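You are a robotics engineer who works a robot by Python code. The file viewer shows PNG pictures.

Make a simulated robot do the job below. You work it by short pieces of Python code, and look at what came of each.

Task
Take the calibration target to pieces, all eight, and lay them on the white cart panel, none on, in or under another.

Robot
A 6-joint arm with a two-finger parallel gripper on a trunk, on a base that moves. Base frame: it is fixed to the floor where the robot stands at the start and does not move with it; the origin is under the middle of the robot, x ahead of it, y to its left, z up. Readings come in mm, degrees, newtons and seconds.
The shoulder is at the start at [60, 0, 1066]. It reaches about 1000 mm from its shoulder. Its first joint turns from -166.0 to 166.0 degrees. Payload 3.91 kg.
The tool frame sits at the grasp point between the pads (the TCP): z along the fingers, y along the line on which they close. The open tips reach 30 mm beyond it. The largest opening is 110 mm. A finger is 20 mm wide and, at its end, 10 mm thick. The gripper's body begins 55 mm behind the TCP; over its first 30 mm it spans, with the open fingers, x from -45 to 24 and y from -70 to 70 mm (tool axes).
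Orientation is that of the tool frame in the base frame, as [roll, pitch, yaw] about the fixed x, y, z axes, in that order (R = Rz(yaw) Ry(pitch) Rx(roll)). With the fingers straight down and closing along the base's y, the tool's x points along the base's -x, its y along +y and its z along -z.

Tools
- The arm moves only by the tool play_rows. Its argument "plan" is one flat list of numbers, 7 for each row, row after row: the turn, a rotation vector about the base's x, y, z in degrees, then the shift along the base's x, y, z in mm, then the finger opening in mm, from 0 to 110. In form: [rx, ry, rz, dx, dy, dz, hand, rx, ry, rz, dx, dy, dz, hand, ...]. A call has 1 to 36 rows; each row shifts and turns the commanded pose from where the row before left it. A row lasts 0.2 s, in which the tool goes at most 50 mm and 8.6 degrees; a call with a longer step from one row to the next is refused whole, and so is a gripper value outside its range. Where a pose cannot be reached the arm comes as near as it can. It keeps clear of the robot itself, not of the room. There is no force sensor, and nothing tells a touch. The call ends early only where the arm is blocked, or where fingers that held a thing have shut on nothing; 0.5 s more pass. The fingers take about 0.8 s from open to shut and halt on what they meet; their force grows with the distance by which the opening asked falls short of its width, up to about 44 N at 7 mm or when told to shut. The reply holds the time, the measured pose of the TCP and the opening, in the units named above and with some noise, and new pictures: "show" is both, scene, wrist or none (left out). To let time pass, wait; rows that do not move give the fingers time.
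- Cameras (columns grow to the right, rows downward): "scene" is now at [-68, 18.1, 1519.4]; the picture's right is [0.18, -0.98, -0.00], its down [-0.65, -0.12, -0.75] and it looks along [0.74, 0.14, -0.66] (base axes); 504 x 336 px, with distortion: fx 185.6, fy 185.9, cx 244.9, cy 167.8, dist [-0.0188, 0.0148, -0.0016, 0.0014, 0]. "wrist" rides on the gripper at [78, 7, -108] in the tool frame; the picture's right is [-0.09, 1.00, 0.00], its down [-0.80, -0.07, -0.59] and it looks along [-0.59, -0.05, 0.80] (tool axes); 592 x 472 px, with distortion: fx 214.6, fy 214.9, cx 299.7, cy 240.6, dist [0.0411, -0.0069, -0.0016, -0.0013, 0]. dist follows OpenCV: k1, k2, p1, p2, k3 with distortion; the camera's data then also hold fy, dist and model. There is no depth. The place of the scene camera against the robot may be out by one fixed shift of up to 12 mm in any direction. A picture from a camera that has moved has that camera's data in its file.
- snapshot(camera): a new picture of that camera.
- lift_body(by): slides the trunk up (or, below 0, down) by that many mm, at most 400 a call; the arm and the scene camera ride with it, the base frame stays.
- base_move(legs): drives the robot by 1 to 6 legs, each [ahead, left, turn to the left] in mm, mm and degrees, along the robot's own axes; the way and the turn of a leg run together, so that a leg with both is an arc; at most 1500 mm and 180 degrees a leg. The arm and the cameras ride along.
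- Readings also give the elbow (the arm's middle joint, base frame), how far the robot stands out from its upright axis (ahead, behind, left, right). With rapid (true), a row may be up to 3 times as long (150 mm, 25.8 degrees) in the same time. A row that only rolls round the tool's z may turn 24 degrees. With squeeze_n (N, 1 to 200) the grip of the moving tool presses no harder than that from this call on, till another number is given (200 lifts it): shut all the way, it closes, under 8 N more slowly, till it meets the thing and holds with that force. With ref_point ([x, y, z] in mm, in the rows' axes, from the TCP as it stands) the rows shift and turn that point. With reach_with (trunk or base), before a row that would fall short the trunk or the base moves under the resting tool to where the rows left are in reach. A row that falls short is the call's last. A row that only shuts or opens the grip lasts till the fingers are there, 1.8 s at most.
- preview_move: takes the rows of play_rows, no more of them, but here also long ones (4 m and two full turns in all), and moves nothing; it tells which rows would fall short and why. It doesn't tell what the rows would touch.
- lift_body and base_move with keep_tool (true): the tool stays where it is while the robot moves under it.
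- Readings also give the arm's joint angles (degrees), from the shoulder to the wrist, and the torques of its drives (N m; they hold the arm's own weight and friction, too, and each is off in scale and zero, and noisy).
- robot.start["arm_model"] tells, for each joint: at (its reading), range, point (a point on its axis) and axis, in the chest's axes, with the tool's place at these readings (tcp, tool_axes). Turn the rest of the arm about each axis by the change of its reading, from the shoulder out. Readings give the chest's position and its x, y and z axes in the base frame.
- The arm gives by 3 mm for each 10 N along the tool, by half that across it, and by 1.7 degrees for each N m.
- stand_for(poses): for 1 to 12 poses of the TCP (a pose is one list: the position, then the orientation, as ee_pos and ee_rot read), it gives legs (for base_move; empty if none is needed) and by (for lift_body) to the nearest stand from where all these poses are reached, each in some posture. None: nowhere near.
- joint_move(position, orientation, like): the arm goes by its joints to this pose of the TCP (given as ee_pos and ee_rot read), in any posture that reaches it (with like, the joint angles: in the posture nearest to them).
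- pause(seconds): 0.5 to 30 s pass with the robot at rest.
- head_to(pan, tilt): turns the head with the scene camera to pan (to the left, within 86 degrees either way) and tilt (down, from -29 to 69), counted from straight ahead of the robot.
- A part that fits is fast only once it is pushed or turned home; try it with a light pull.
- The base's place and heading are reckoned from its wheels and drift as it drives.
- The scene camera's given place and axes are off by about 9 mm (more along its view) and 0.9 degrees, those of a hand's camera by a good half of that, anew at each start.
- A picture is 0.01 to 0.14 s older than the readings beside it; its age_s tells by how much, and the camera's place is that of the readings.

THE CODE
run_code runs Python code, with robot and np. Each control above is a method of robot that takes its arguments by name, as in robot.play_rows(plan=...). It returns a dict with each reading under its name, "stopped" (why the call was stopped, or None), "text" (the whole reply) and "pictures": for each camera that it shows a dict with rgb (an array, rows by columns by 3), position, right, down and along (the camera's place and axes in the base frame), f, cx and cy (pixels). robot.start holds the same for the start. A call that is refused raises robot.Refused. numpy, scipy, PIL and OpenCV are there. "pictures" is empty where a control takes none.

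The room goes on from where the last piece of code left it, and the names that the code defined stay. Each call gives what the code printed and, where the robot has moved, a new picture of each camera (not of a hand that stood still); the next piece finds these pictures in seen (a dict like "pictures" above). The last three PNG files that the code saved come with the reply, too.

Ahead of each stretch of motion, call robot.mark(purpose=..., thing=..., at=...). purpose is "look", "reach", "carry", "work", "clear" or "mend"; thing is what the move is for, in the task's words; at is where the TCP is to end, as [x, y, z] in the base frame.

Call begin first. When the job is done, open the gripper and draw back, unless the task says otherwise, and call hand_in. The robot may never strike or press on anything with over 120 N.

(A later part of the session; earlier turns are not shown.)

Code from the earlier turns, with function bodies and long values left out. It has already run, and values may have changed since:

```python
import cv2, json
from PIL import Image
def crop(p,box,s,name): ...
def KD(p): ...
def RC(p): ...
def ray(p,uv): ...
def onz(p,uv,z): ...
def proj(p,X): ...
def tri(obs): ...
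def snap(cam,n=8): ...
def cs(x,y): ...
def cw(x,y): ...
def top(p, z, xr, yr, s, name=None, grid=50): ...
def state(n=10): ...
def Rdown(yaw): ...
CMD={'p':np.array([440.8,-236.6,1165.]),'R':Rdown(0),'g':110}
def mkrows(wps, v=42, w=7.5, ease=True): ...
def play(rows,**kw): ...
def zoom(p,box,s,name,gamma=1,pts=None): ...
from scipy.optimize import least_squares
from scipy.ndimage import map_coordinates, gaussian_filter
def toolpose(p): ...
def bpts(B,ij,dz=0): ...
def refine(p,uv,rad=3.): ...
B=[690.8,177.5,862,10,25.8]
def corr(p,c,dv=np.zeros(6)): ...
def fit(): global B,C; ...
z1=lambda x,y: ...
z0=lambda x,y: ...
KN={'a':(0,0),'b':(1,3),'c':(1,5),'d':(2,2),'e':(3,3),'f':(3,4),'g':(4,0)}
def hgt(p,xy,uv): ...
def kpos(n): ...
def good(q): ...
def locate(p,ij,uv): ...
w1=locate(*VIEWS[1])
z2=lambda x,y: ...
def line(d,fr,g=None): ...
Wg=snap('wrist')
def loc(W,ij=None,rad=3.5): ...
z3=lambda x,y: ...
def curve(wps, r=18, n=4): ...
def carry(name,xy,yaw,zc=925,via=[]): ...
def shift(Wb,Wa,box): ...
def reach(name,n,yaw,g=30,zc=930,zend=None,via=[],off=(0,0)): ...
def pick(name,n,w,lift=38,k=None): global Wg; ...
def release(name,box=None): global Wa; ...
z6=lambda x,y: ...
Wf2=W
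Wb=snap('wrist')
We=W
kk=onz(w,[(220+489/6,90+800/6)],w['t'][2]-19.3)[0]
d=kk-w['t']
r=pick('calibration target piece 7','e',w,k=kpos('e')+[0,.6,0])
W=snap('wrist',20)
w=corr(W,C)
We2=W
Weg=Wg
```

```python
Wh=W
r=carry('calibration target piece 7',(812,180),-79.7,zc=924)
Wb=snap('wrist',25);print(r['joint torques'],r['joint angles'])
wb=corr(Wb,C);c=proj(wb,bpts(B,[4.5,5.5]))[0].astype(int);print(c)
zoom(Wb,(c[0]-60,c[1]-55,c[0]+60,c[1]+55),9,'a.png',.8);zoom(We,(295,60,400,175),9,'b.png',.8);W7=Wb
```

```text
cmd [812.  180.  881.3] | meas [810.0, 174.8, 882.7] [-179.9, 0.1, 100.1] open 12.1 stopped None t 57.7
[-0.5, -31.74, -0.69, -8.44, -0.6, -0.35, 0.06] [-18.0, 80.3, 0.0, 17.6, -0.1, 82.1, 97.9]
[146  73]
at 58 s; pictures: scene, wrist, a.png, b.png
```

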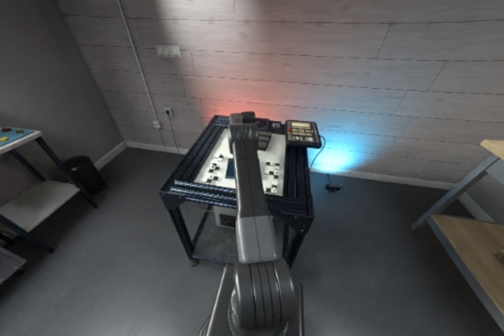

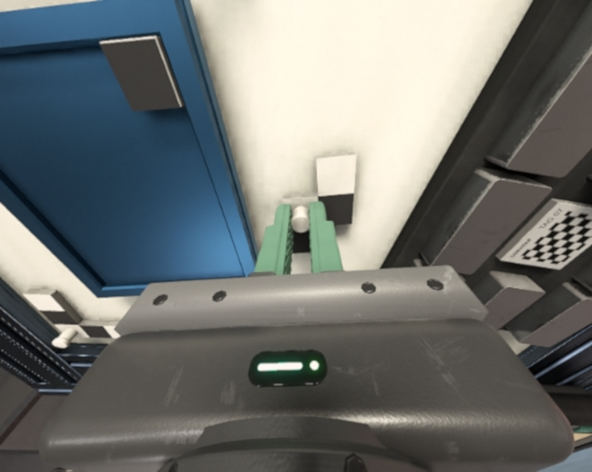

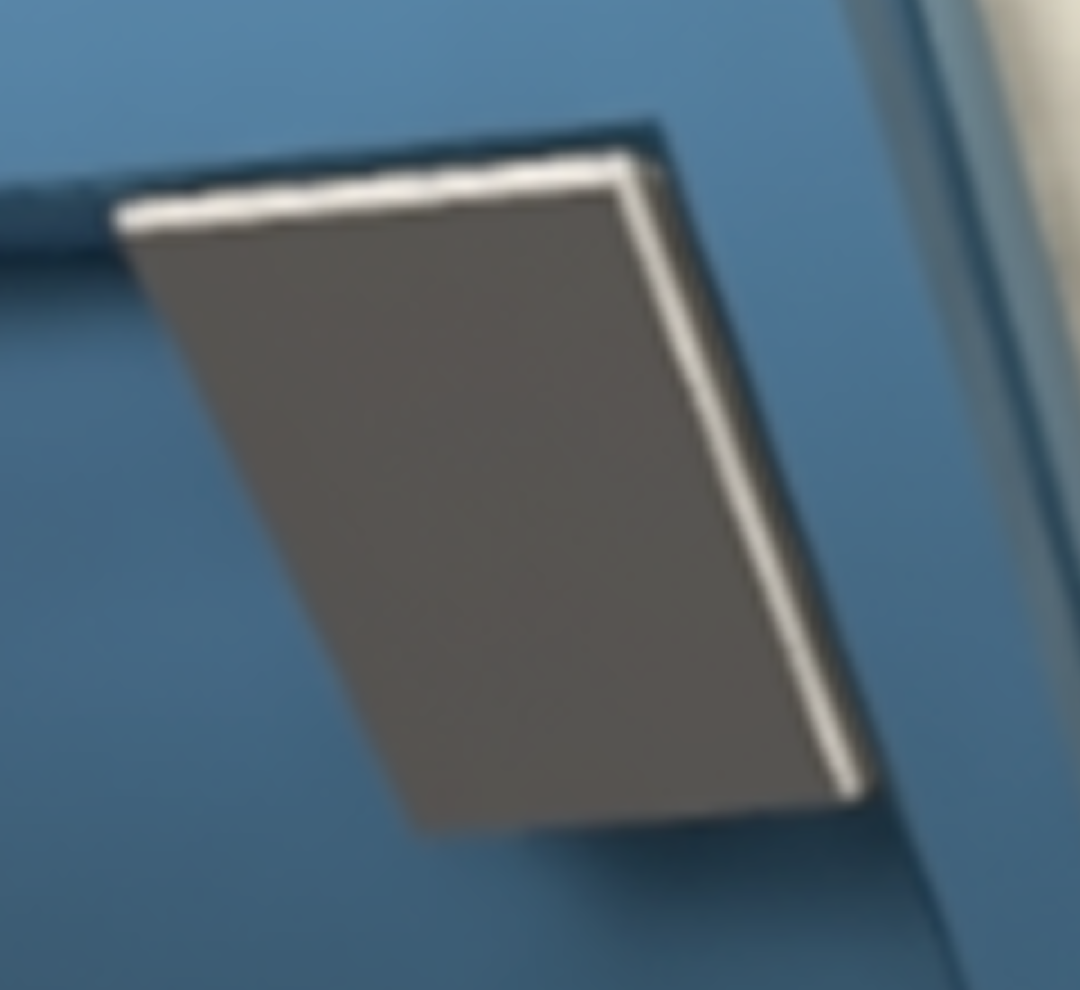

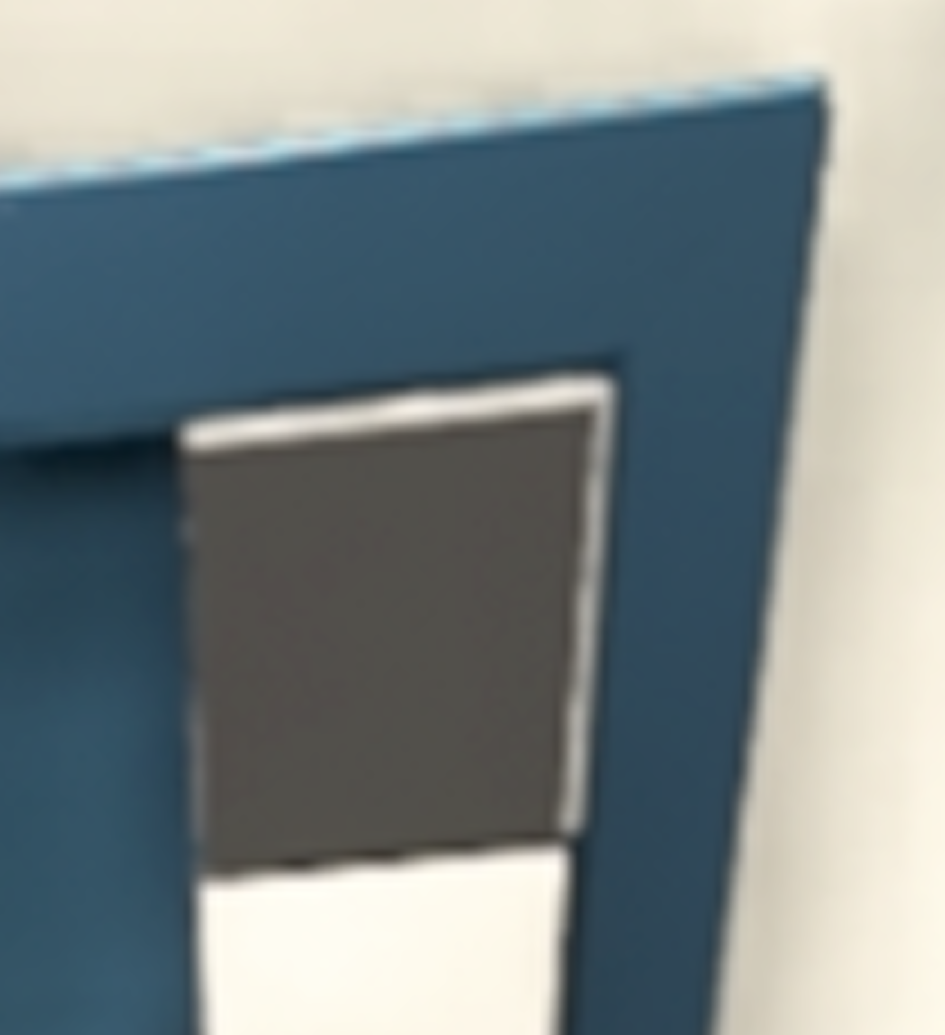

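```python
def tob(X):
    X=np.array(X,float).reshape(-1,3);a=np.radians(B[3]);d=X-[B[0],B[1],0]
    return np.c_[d[:,0]*np.cos(a)+d[:,1]*np.sin(a),-d[:,0]*np.sin(a)+d[:,1]*np.cos(a),d[:,2]]
def fromb(U):
    U=np.array(U,float).reshape(-1,3);a=np.radians(B[3])
    return np.c_[B[0]+U[:,0]*np.cos(a)-U[:,1]*np.sin(a),B[1]+U[:,0]*np.sin(a)+U[:,1]*np.cos(a),U[:,2]]
def rect(w,z,ur,vr,s=12):
    us=np.arange(ur[1],ur[0],-1/s);vs=np.arange(vr[1],vr[0],-1/s);U,V=np.meshgrid(us,vs,indexing='ij')
    uv=proj(w,fromb(np.c_[U.ravel(),V.ravel(),np.full(U.size,z)])).astype(np.float32)
    im=cv2.remap(w['rgb'],uv[:,0].reshape(U.shape),uv[:,1].reshape(U.shape),cv2.INTER_CUBIC)
    return (255*(im/255.)**.7).astype(np.uint8)
ims=[]
for V in (W7,We,We2,Wf2):
    v=corr(V,C);print(tob(v['position']));ims.append(rect(v,858,(22,86),(34,98),9))
Image.fromarray(np.vstack([np.hstack(ims[:2]),np.hstack(ims[2:])])).save('a.png')
z7=lambda x,y:(86+x/9,18+y/9)
print(tob(onz(wb,[z7(110,205),z7(630,150),z7(865,797),z7(420,838),z7(610,190)],859.7)))
print(tob(onz(wb,[z7(660,118),z7(965,985),z7(5,190)],857.7)),tob(onz(wb,[z7(5,255)],852.7)))
```

```text
[[126.58  57.73 991.89]]
[[  30.12   91.08 1002.59]]
[[  32.93   90.9  1041.89]]
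[[  19.61  115.67 1041.18]]
[[ 36.72  77.51 859.7 ]
 [ 63.17  77.69 859.7 ]
 [ 63.15  51.42 859.7 ]
 [ 36.75  51.15 859.7 ]
 [ 61.48  76.41 859.7 ]]
[[ 64.25  78.96 857.7 ]
 [ 64.13  41.55 857.7 ]
 [ 30.53  78.66 857.7 ]] [[ 25.23  77.1  852.7 ]]
at 58 s; pictures: a.png
```

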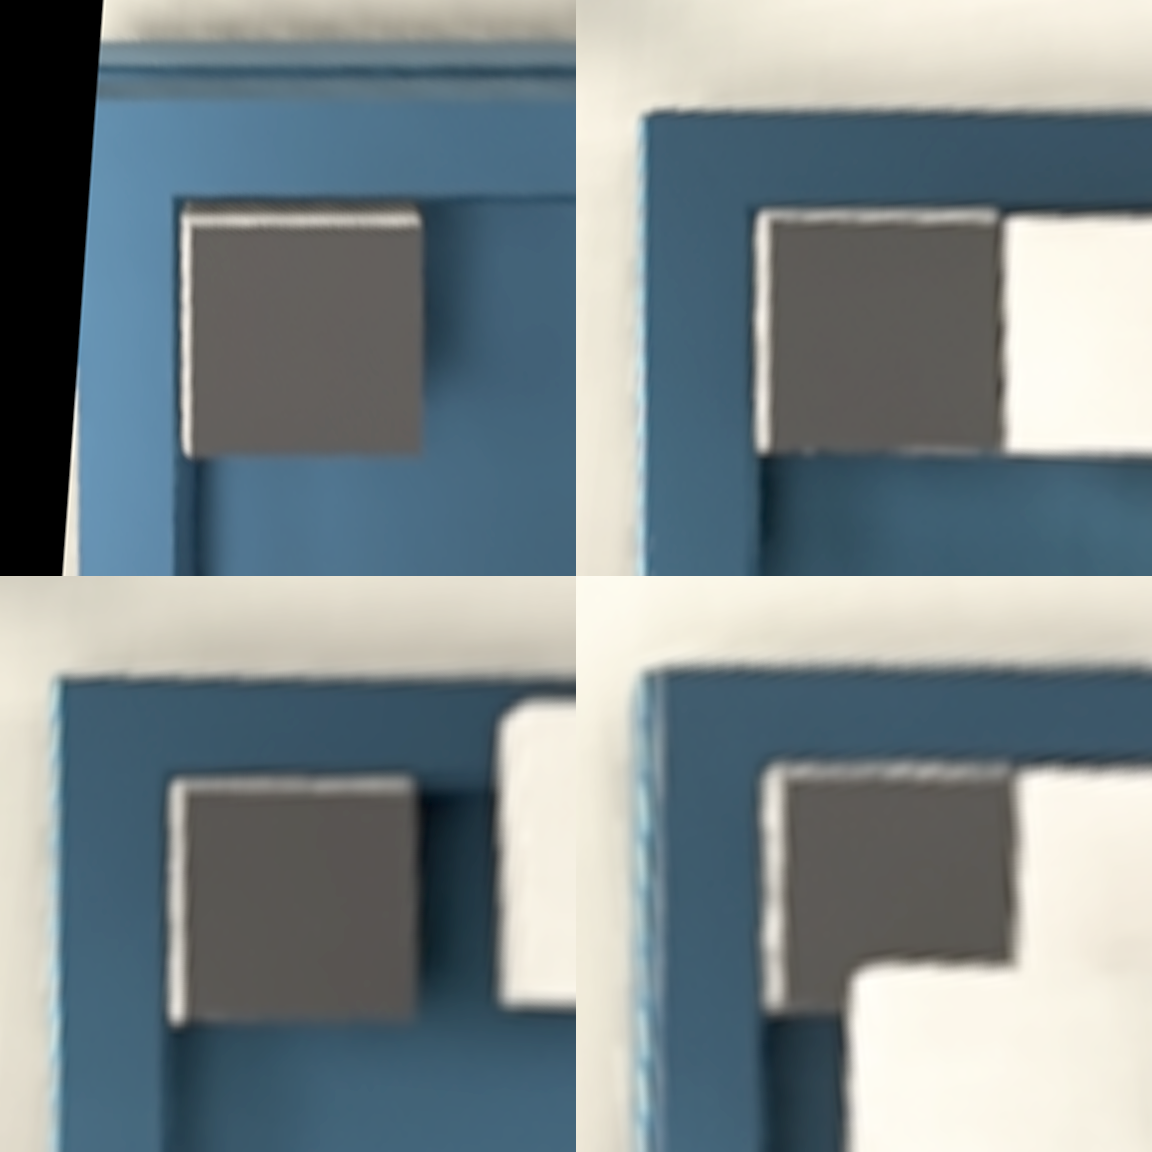

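```python
release('calibration target piece 7',(310,148,362,200))
KN['h']=(4,5)
k=kpos('h')+[0.2,.9,0];p=CMD['p']
robot.mark(purpose='reach',thing='calibration target corner square',at=[k[0],k[1],888.])
rows=mkrows(curve([([p[0],p[1],918],CMD['R'],30),([k[0],k[1],918],Rdown(-80.1),35),([k[0],k[1],897],Rdown(-80.1),35)],r=12),v=26)
r=play(rows)
W=snap('wrist',15);w=corr(W,C);print(w['t'])
fp=np.array([[x,y*r['opening']/2,30] for x in(-9.6,9.6) for y in(-1,1)])
zoom(W,(240,150,370,270),8,'a.png',.8,np.r_[proj(w,w['t']+np.array([[x,y,37.3] for x in(-13,13) for y in(-13,13)])@w['Rt'].T)]);
top(w,850,(500,920),(-60,440),2,'b.png');
```

```text
cmd [812.  180.  881.3] | meas [810.7, 173.9, 882.0] [-179.9, 0.1, 100.1] open 29.9 stopped None t 58.5
shift on release (0.9075107079845188, array([ 9.46, -0.3 ], dtype=float32)) [-0.31, -31.03, -0.6, -7.55, -0.63, -0.14, 0.09]
cmd [730.74 250.31 897.  ] | meas [729.2, 245.5, 897.7] [-180.0, 0.2, 99.8] open 36.0 stopped None t 60.7
[728.8  247.09 896.91]
at 61 s; pictures: scene, wrist, a.png, b.png
```

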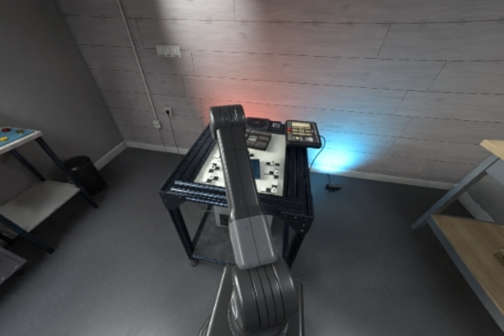

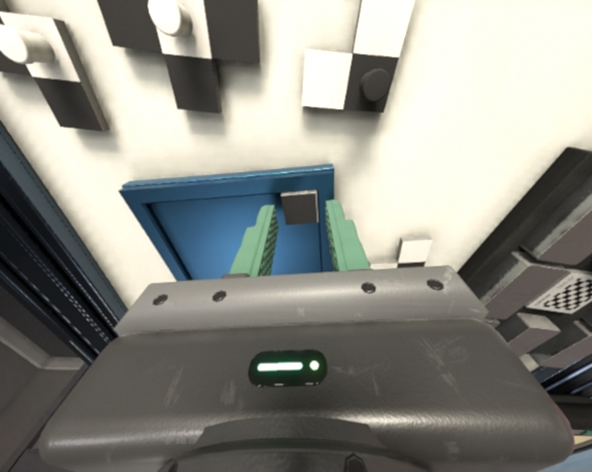

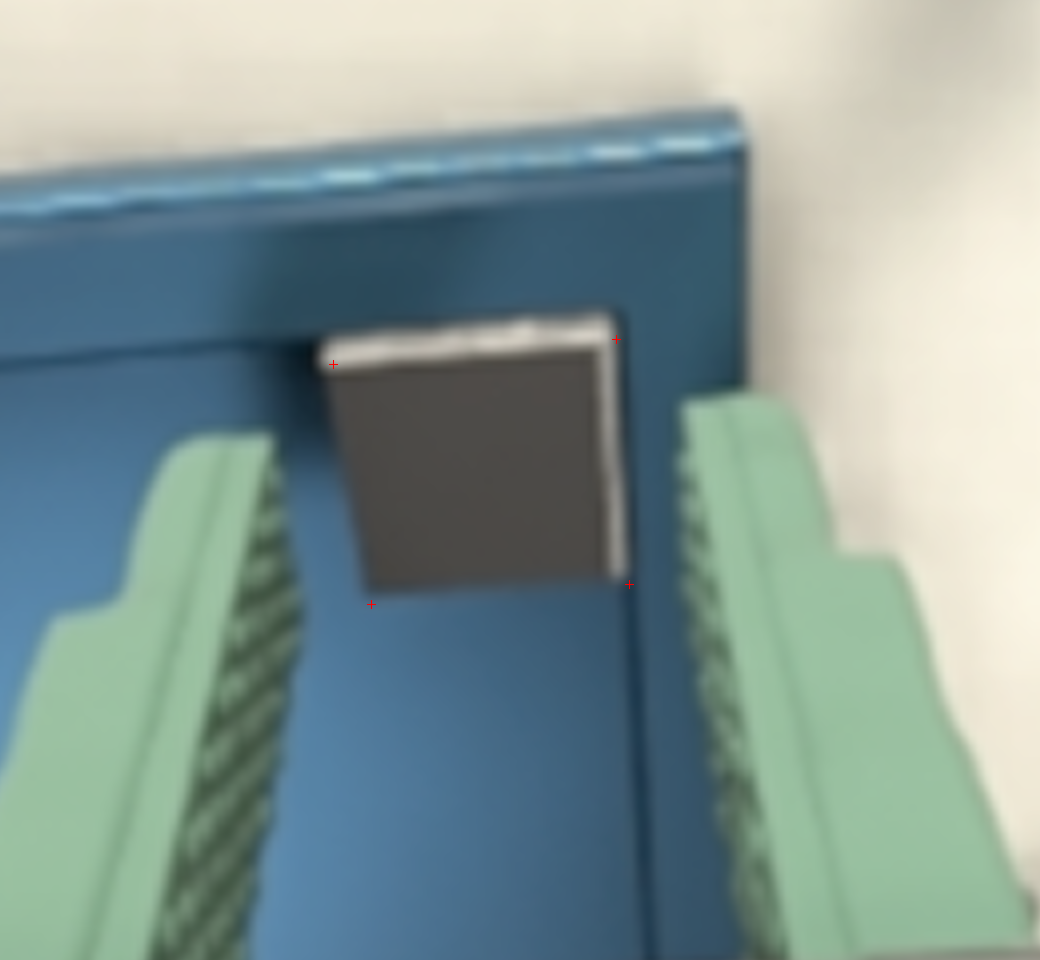

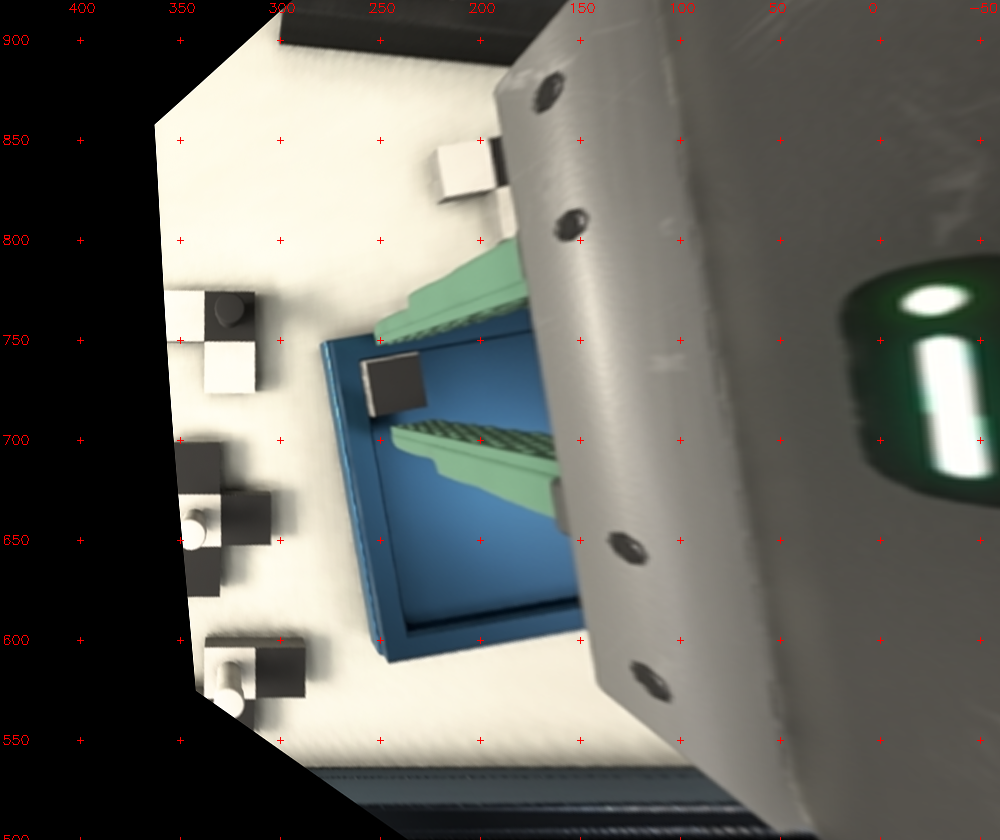

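```python
cn=onz(w1,[z1(33,207),z1(1052,62),z1(247,890)],857.7);print(tob(cn))
U=np.array([[-77,90.2,857.7],[77,90.2,857.7],[-66.3,79.3,857.7],[66.3,79.3,857.7]])
pp=proj(w,fromb(U)+[-2,-2,0]);print(pp)
a=zoom(W,(110,170,160,220),10,None,.8,pp);b=zoom(W,(300,155,350,205),10,None,.8,pp)
Image.fromarray(np.hstack([a,b])).save('a.png');Wq=W
```

```text
[[-77.37 -89.43 857.7 ]
 [-77.45  90.45 857.7 ]
 [ 75.85 -89.6  857.7 ]]
[[120.45 190.14]
 [333.13 172.83]
 [143.11 202.8 ]
 [318.36 189.11]]
at 61 s; pictures: a.png
```

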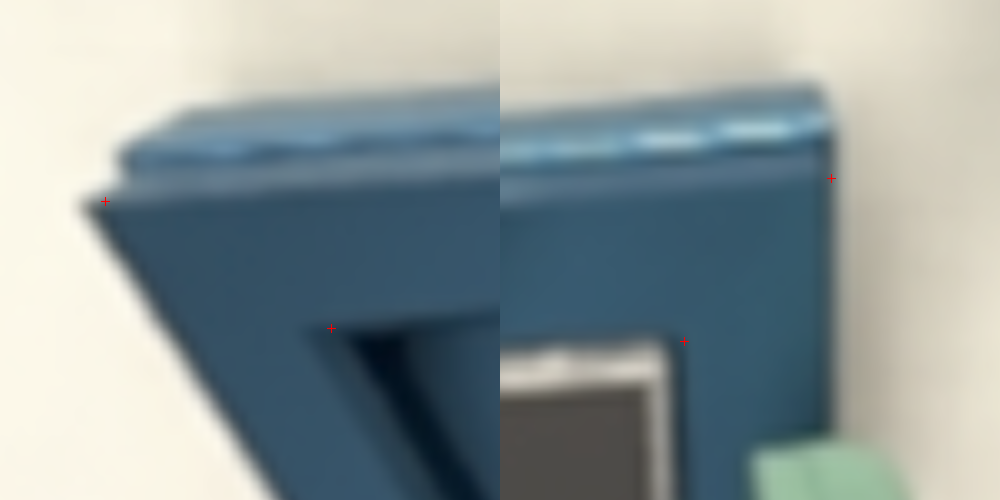

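```python
print(r['joint torques'])
r=play([[0,0,0,-.7,.8,-6,35],[0,0,0,0,0,-3,33],[0,0,0,0,0,0,0]],squeeze_n=15)
print(r['joint torques'])
Wp=snap('wrist',15);zoom(Wp,(240,150,370,270),8,'a.png',.8);
```

```text
[-0.54, -30.82, -0.72, -8.63, -0.66, -0.03, 0.06]
cmd [730.04 251.11 888.  ] | meas [729.0, 246.0, 892.1] [179.9, 0.0, 99.7] open 25.7 stopped None t 62.1
[0.04, -25.87, -0.61, -7.04, -0.45, -0.25, 0.04]
at 62 s; pictures: scene, wrist, a.png
```

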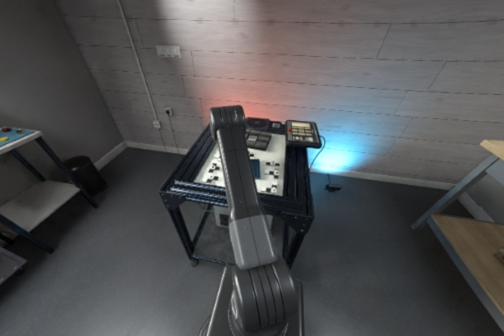

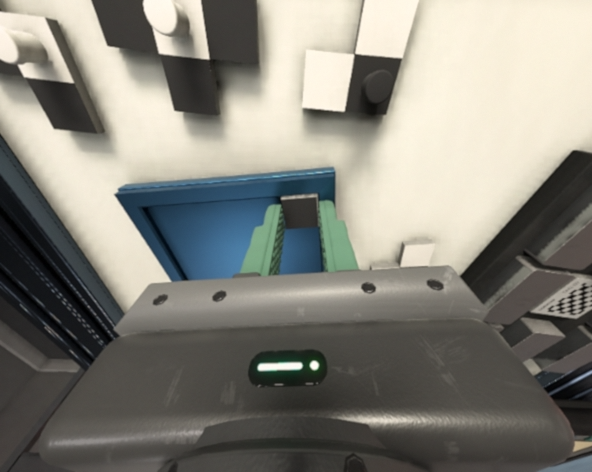

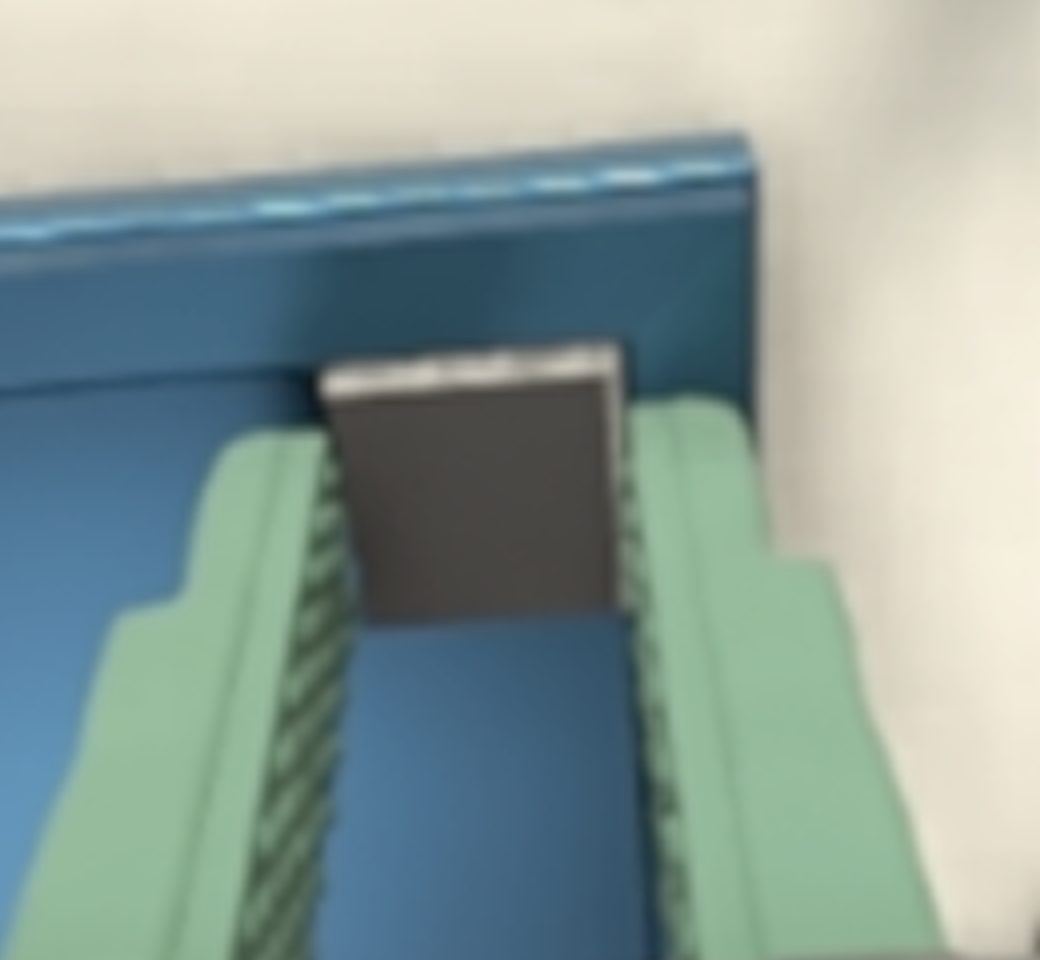

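```python
robot.mark(purpose='work',thing='calibration target corner square',at=[730,251,897.])
r=play(line([0,0,9],[3,3,3]));print(r['joint torques'])
Wl=snap('wrist',15);zoom(Wl,(240,150,370,270),8,'a.png',.8)
Image.fromarray(np.vstack([zoom(V,(100,90,420,230),3,None,.8) for V in (Wq,Wp,Wl)])).save('b.png')
```

```text
cmd [730.04 251.11 897.  ] | meas [727.3, 246.2, 896.6] [-180.0, 0.1, 99.7] open 12.9 stopped stopped in row 3: the held thing left the tool; the commanded pose is now the measured one t 63.7
[-0.68, -30.41, -0.7, -8.48, -0.64, 0.01, 0.08]
at 64 s; pictures: scene, wrist, a.png, b.png
```

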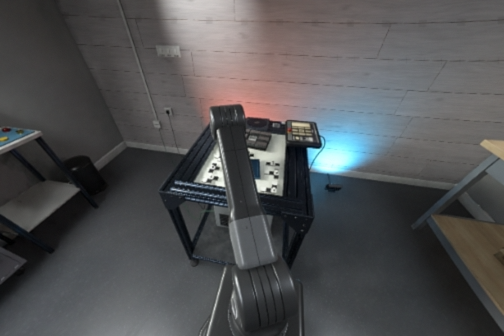

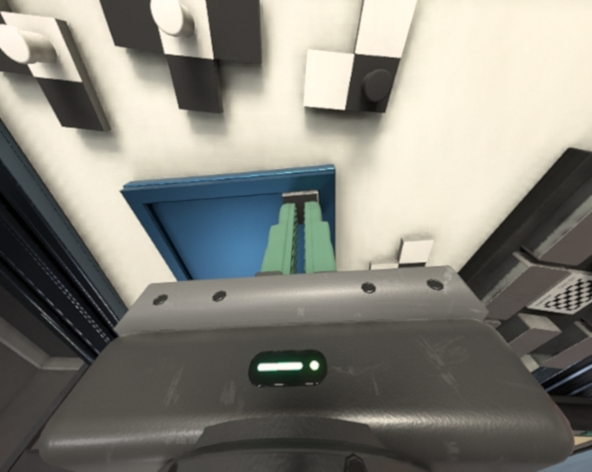

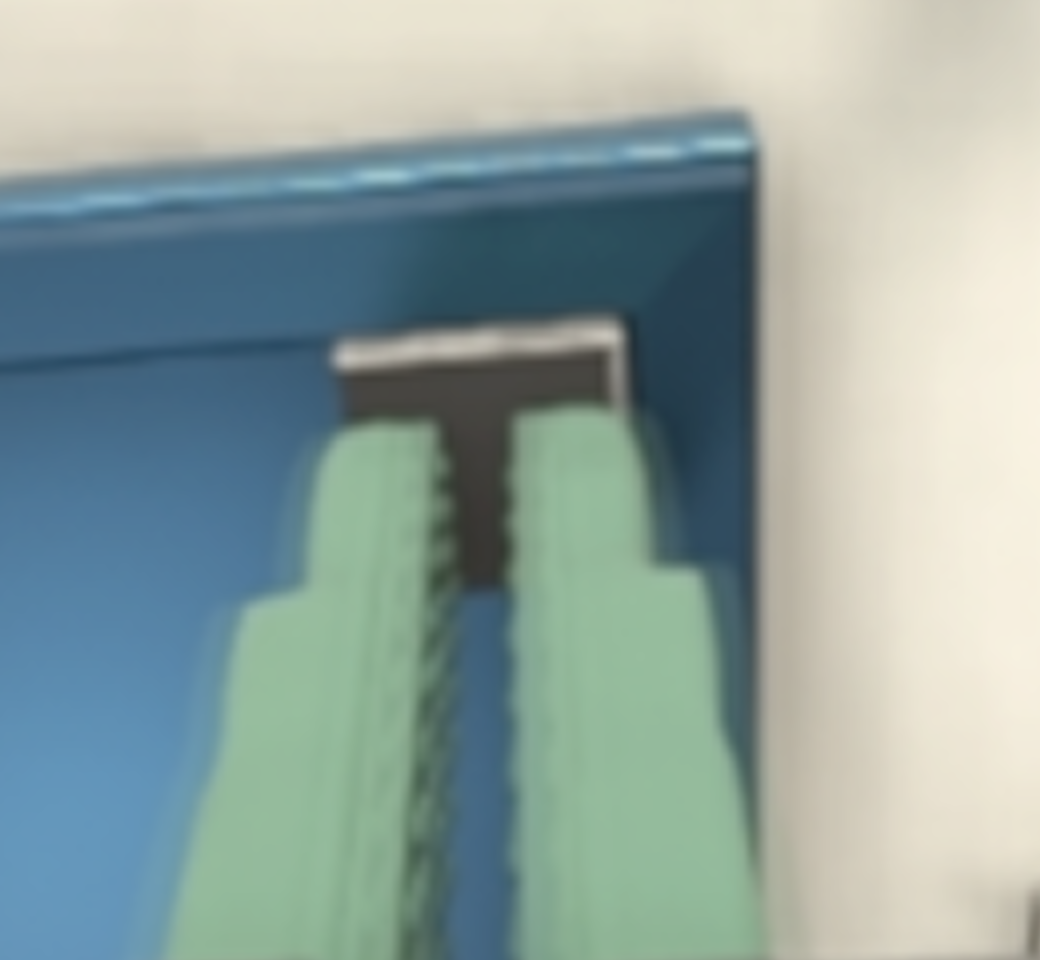

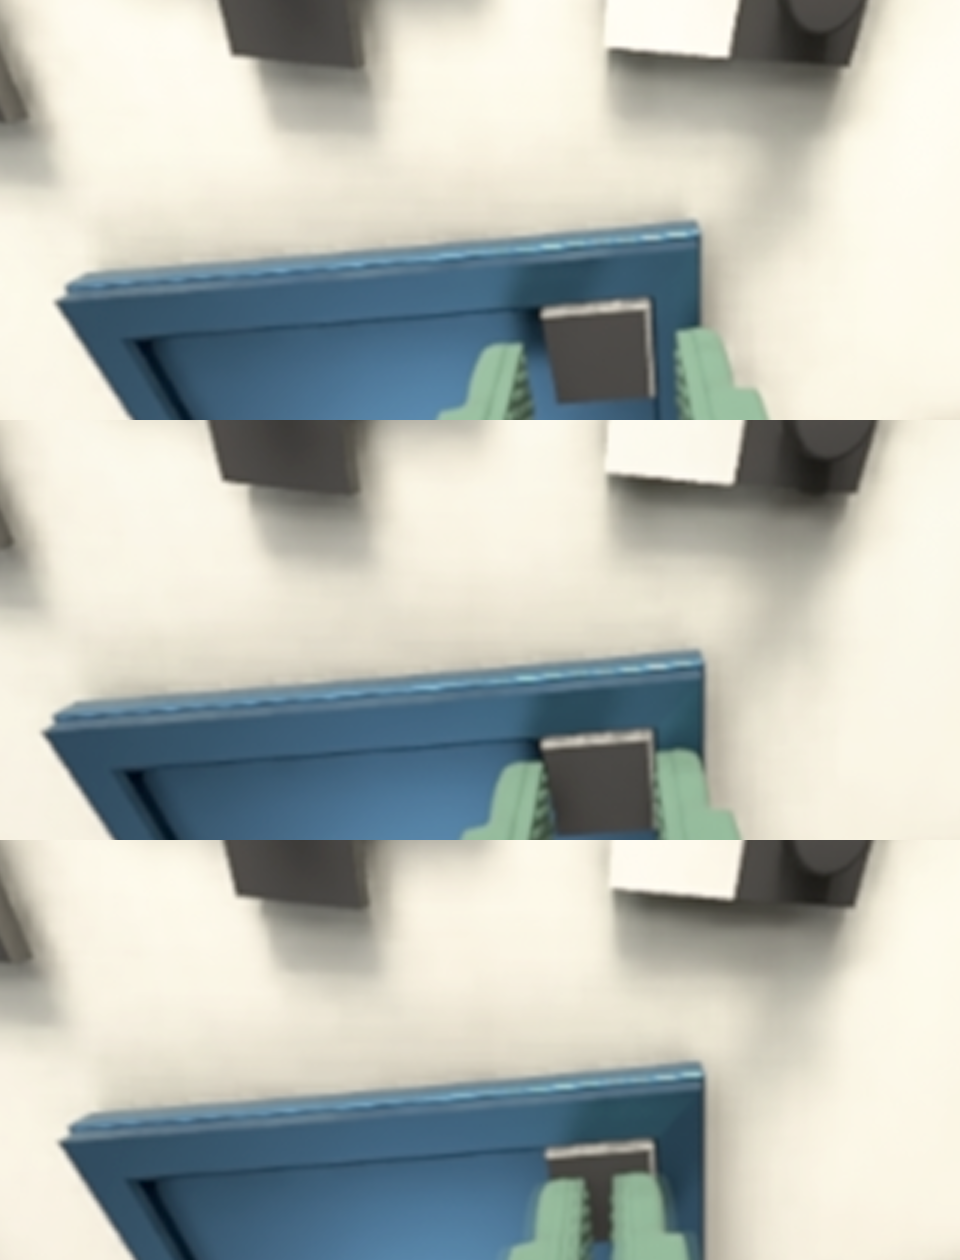

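```python
def sh(A,Bv,box):
    a=gaussian_filter(A['rgb'].astype(float),(.7,.7,0));b=gaussian_filter(Bv['rgb'].astype(float),(.7,.7,0))
    yy,xx=np.mgrid[box[1]:box[3],box[0]:box[2]]
    def f(x): return np.concatenate([(map_coordinates(b[...,c],[yy+x[1],xx+x[0]],order=3)*x[2]+x[3]-a[yy,xx,c]).ravel() for c in (0,)])
    s=least_squares(f,[.5,.1,1,0]);return s.x[:2],round(float(np.std(s.fun)),1)
for n,box in [('square R',(305,186,321,198)),('square L',(277,188,295,200)),('tray far',(322,160,340,182)),('tray near',(113,176,140,198)),('piece6',(345,100,390,116)),('piece5',(172,100,225,116)),('piece4',(58,115,112,134))]:
    print(n,sh(Wq,Wl,box))
```

```text
square R (array([1.35, 0.32]), 7.0)
square L (array([0.95, 0.23]), 10.8)
tray far (array([1.22, 0.36]), 6.6)
tray near (array([1.19, 0.08]), 3.0)
piece6 (array([1.55, 0.18]), 9.1)
piece5 (array([1.56, 0.29]), 2.6)
piece4 (array([1.53, 0.1 ]), 3.1)
at 64 s; pictures: none, as the robot has not moved
```

```python
wq=corr(Wq,C)
pts=[];obs=[]
def track(A,Bv,c,d0,h=7):
    a=gaussian_filter(A['rgb'][...,0].astype(float),.7);b=gaussian_filter(Bv['rgb'][...,0].astype(float),.7)
    yy,xx=np.mgrid[-h:h+1,-h:h+1]
    f=lambda x:(map_coordinates(b,[c[1]+yy*1.03+x[1],c[0]+xx*1.03+x[0]],order=3)*x[2]+x[3]-a[c[1]+yy,c[0]+xx]).ravel()
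    return np.array(c)+least_squares(f,[*d0,1,0]).x[:2]
for c,z,d0 in [((119,190),858,(-4,4)),((332,166),850,(1,3)),((177,109),849,(-3,2)),((383,112),849,(2,2)),((62,126),849,(-6,2)),((568,149),855,(6,3))]:
    pts.append(onz(wq,[c],z)[0]);obs.append(track(Wq,Wp,c,d0))
s=least_squares(lambda dv:np.r_[(proj(corr(Wq,C,dv),pts)-obs).ravel()/.2,dv[3:]/.2],np.zeros(6));print(s.x,s.fun)
zoom(Wp,(270,185,335,240),16,'a.png',.8);zoom(Weg,(270,185,335,240),16,'b.png',.8);zoom(Wq,(270,185,335,240),16,'c.png',.8);
```

```text
[-0.43  0.63 -4.63 -0.04 -0.17  0.07] [ 0.21  0.94 -0.44 -0.06  0.49 -0.76 -0.49  0.54 -0.09 -0.39  0.29 -0.17
 -0.18 -0.83  0.36]
at 64 s; pictures: a.png, b.png, c.png
```

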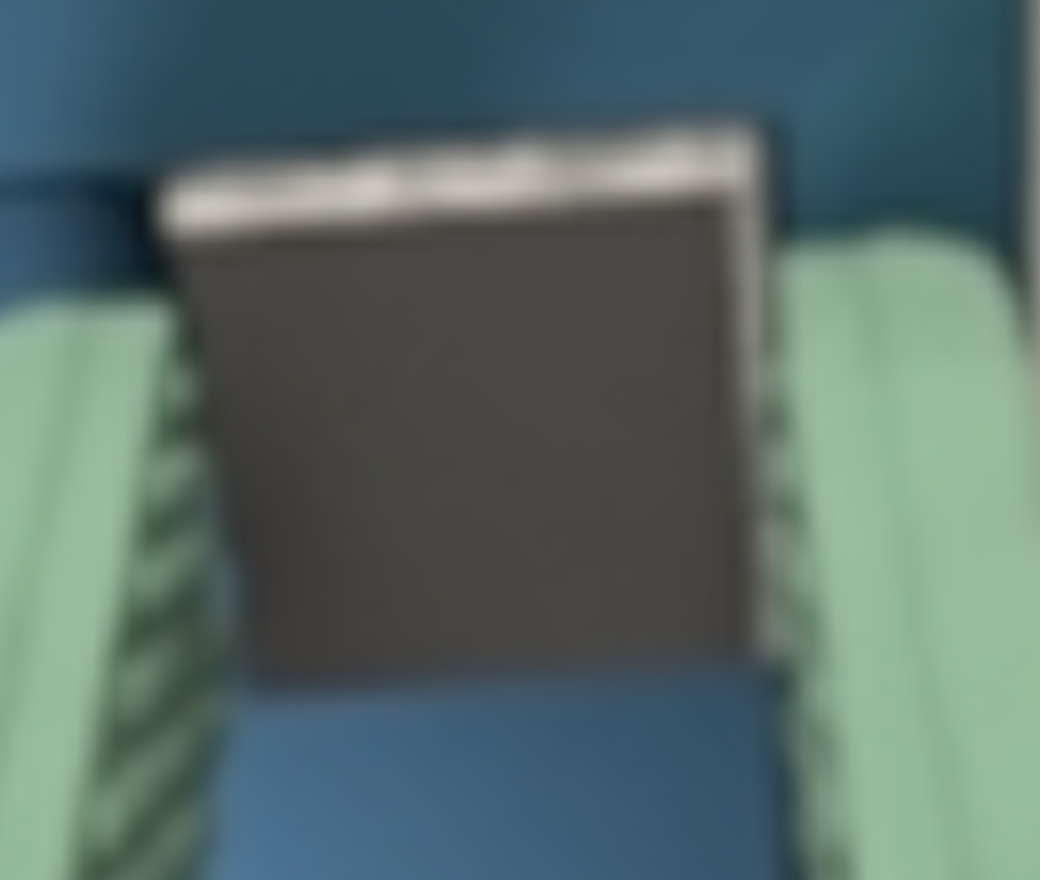

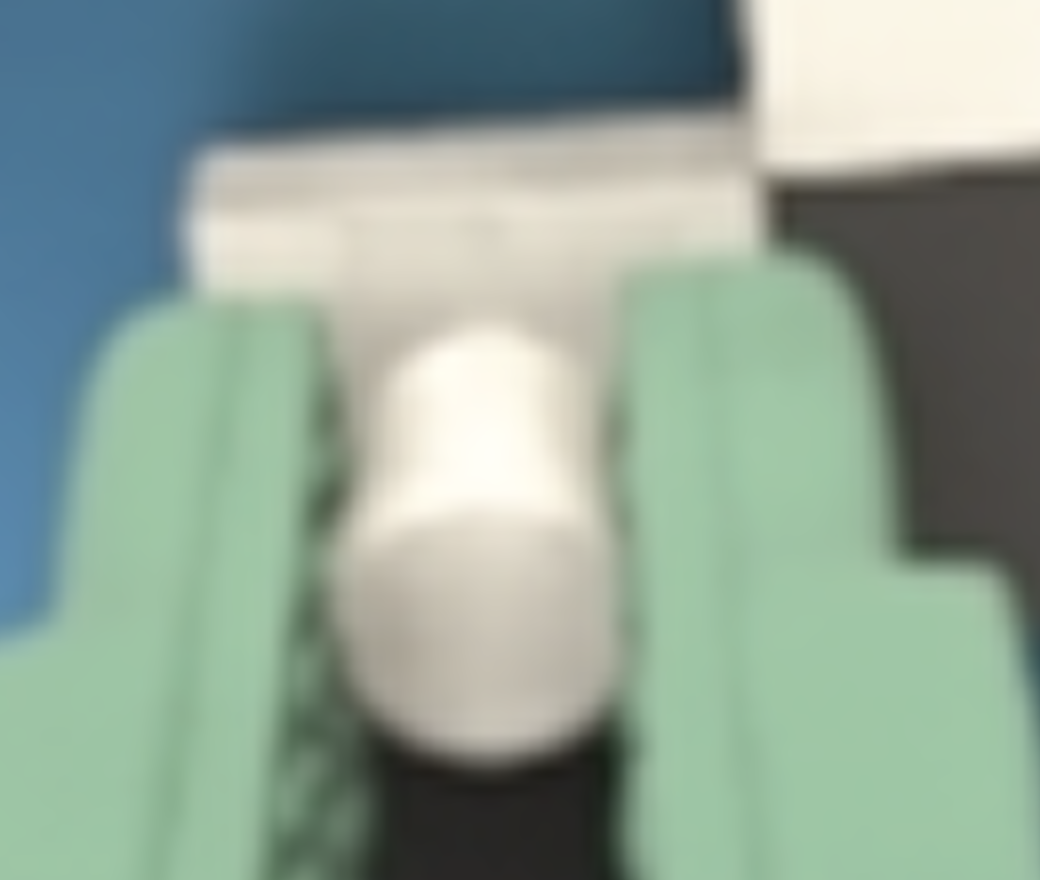

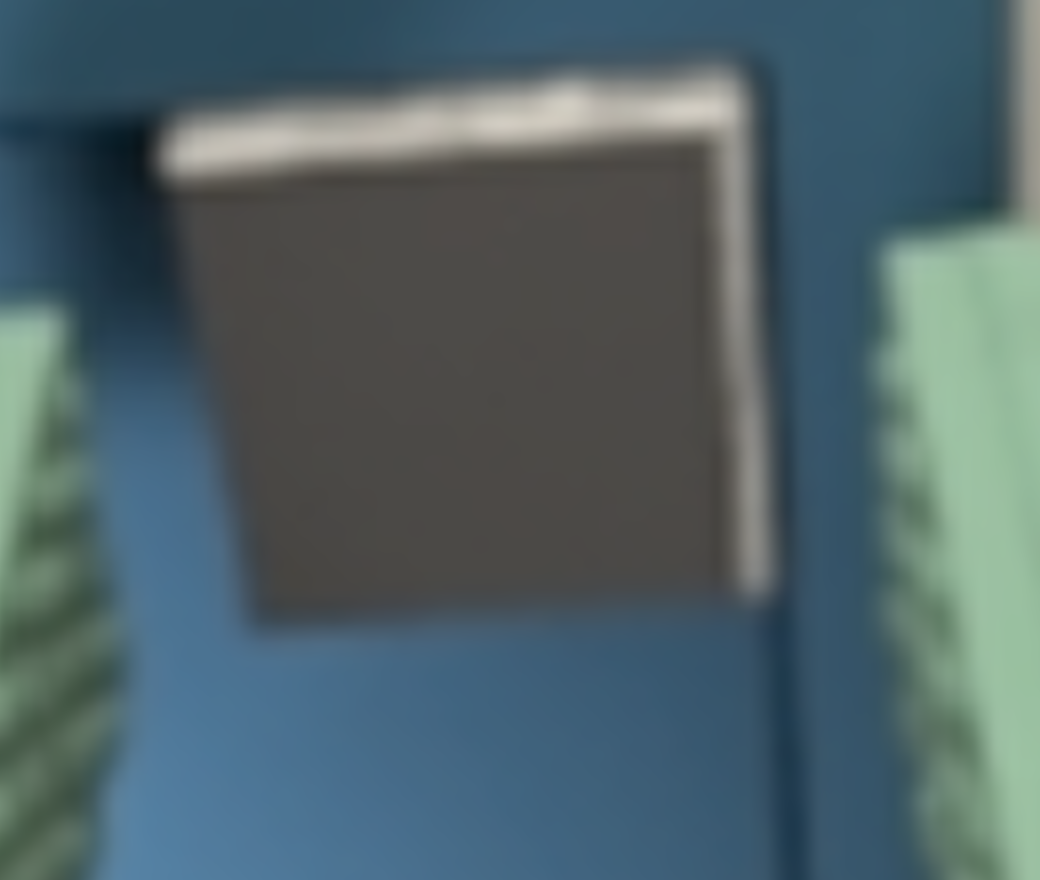

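```python
CMD['p']=np.array([728.0,246.6,896.8]);CMD['g']=0
a=np.radians(B[3]);u=np.array([np.cos(a),np.sin(a),0])
robot.mark(purpose='work',thing='calibration target corner square',at=list(CMD['p']-7*u+[0,0,-5.5]))
r=play(line([0,0,-5.5],[3.5,2])+line(-7*u,[2,3,2]));print(r['joint torques'])
Wd=snap('wrist',15);zoom(Wd,(240,150,370,270),8,'a.png',.8)
Image.fromarray(np.vstack([zoom(V,(100,90,420,230),3,None,.8) for V in (Wl,Wd)])).save('b.png')
```

```text
cmd [721.1  245.42 891.3 ] | meas [721.4, 245.1, 894.9] [179.9, 0.1, 99.7] open 0.0 stopped None t 65.3
[-1.32, -25.7, -0.6, -5.22, -0.1, 0.78, 0.08]
at 65 s; pictures: scene, wrist, a.png, b.png
```

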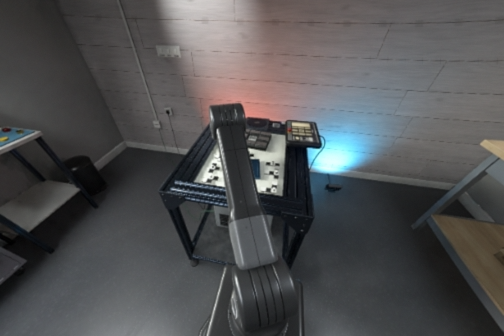

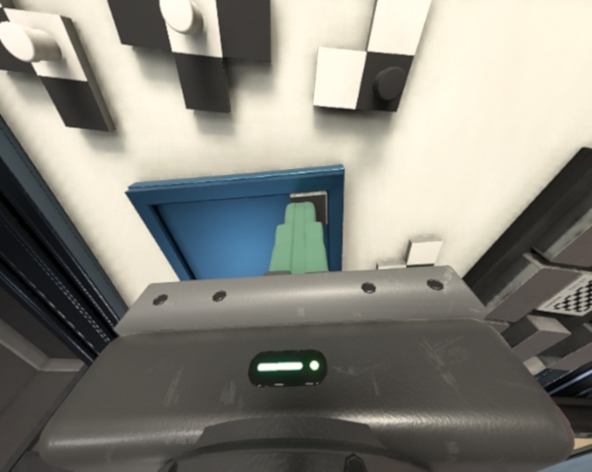

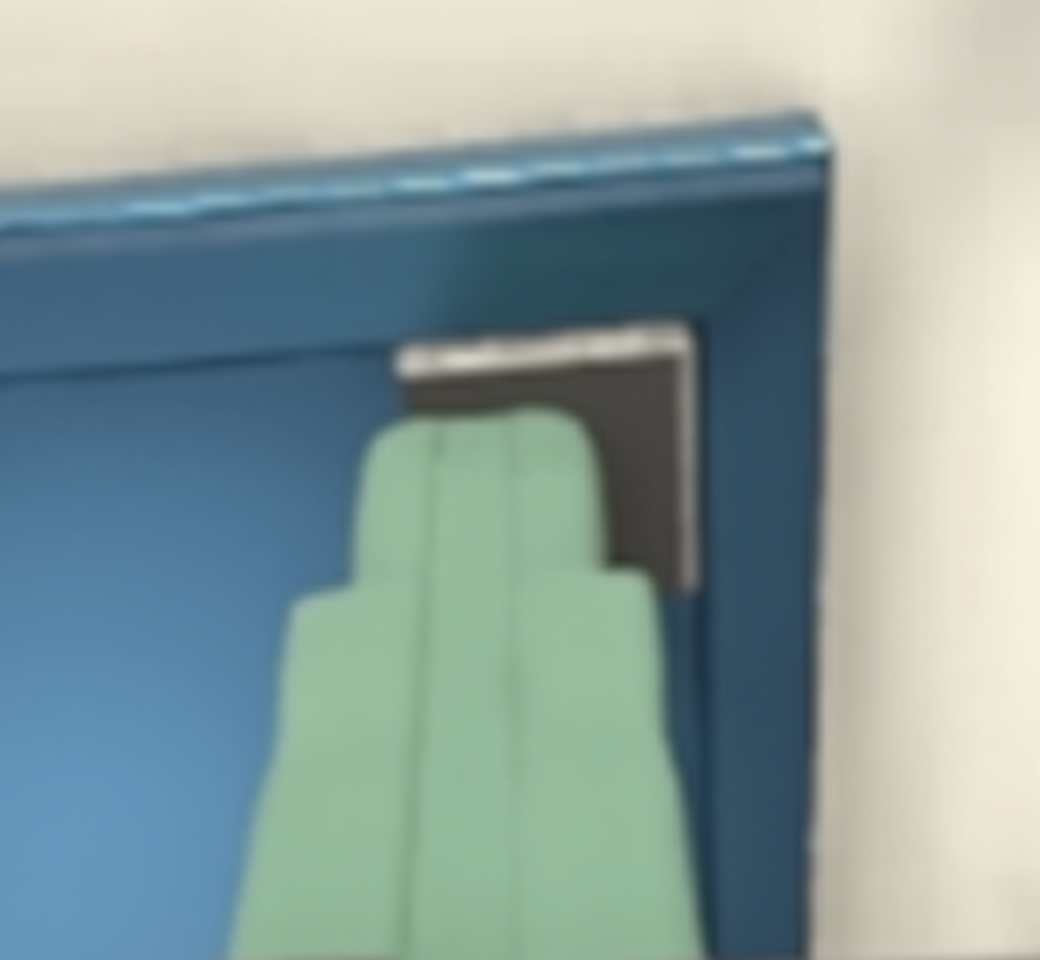

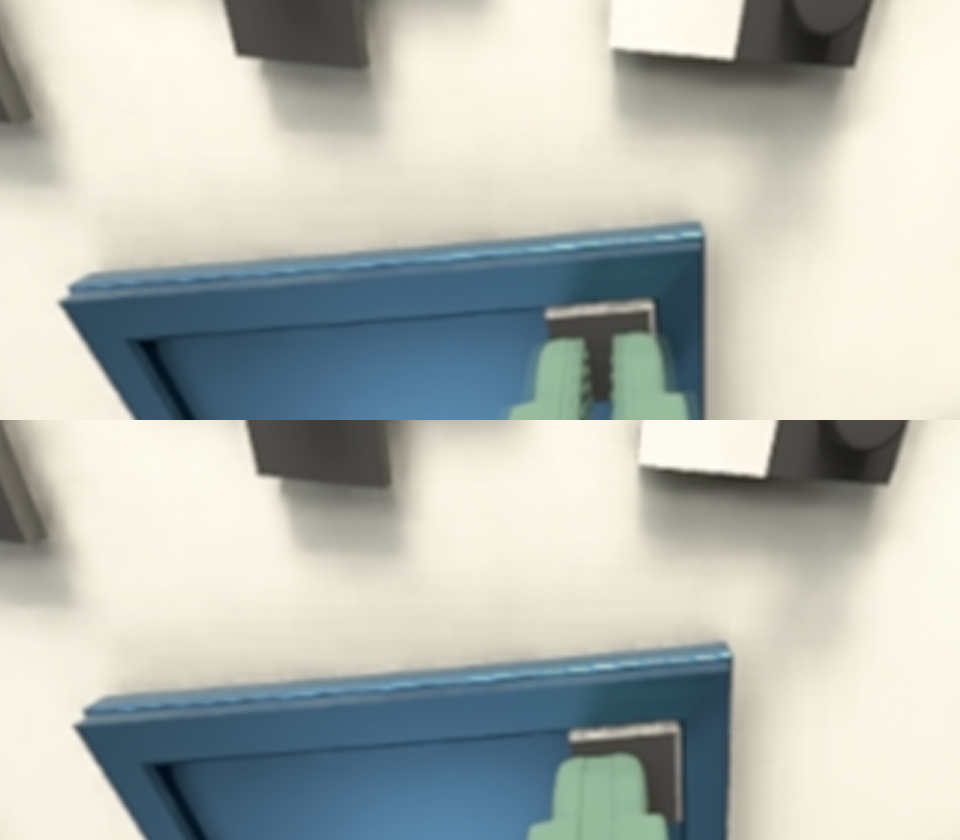

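```python
p=CMD['p'].copy()
robot.mark(purpose='clear',thing='calibration target',at=[640,245,1130])
rows=line([0,0,8],[1])
CMD['p']=p+[0,0,8]
rows+=mkrows(curve([([p[0],p[1],950],CMD['R'],30),([640,245,1130],CMD['R'],110)],r=25),v=40);CMD['p']=p
r=play(rows,squeeze_n=200)
WF=snap('wrist',12);SF=snap('scene',8);wF=corr(WF,C)
top(wF,850,(490,960),(-80,440),2,'a.png');zoom(WF,(190,0,470,280),3.5,'b.png');crop(SF,(150,100,330,220),6,'c.png')
```

```text
cmd [ 640.  245. 1130.] | meas [639.5, 245.1, 1131.6] [179.8, 0.3, 99.7] open 109.8 stopped None t 67.5
at 67 s; pictures: scene, wrist, a.png, b.png, c.png
```

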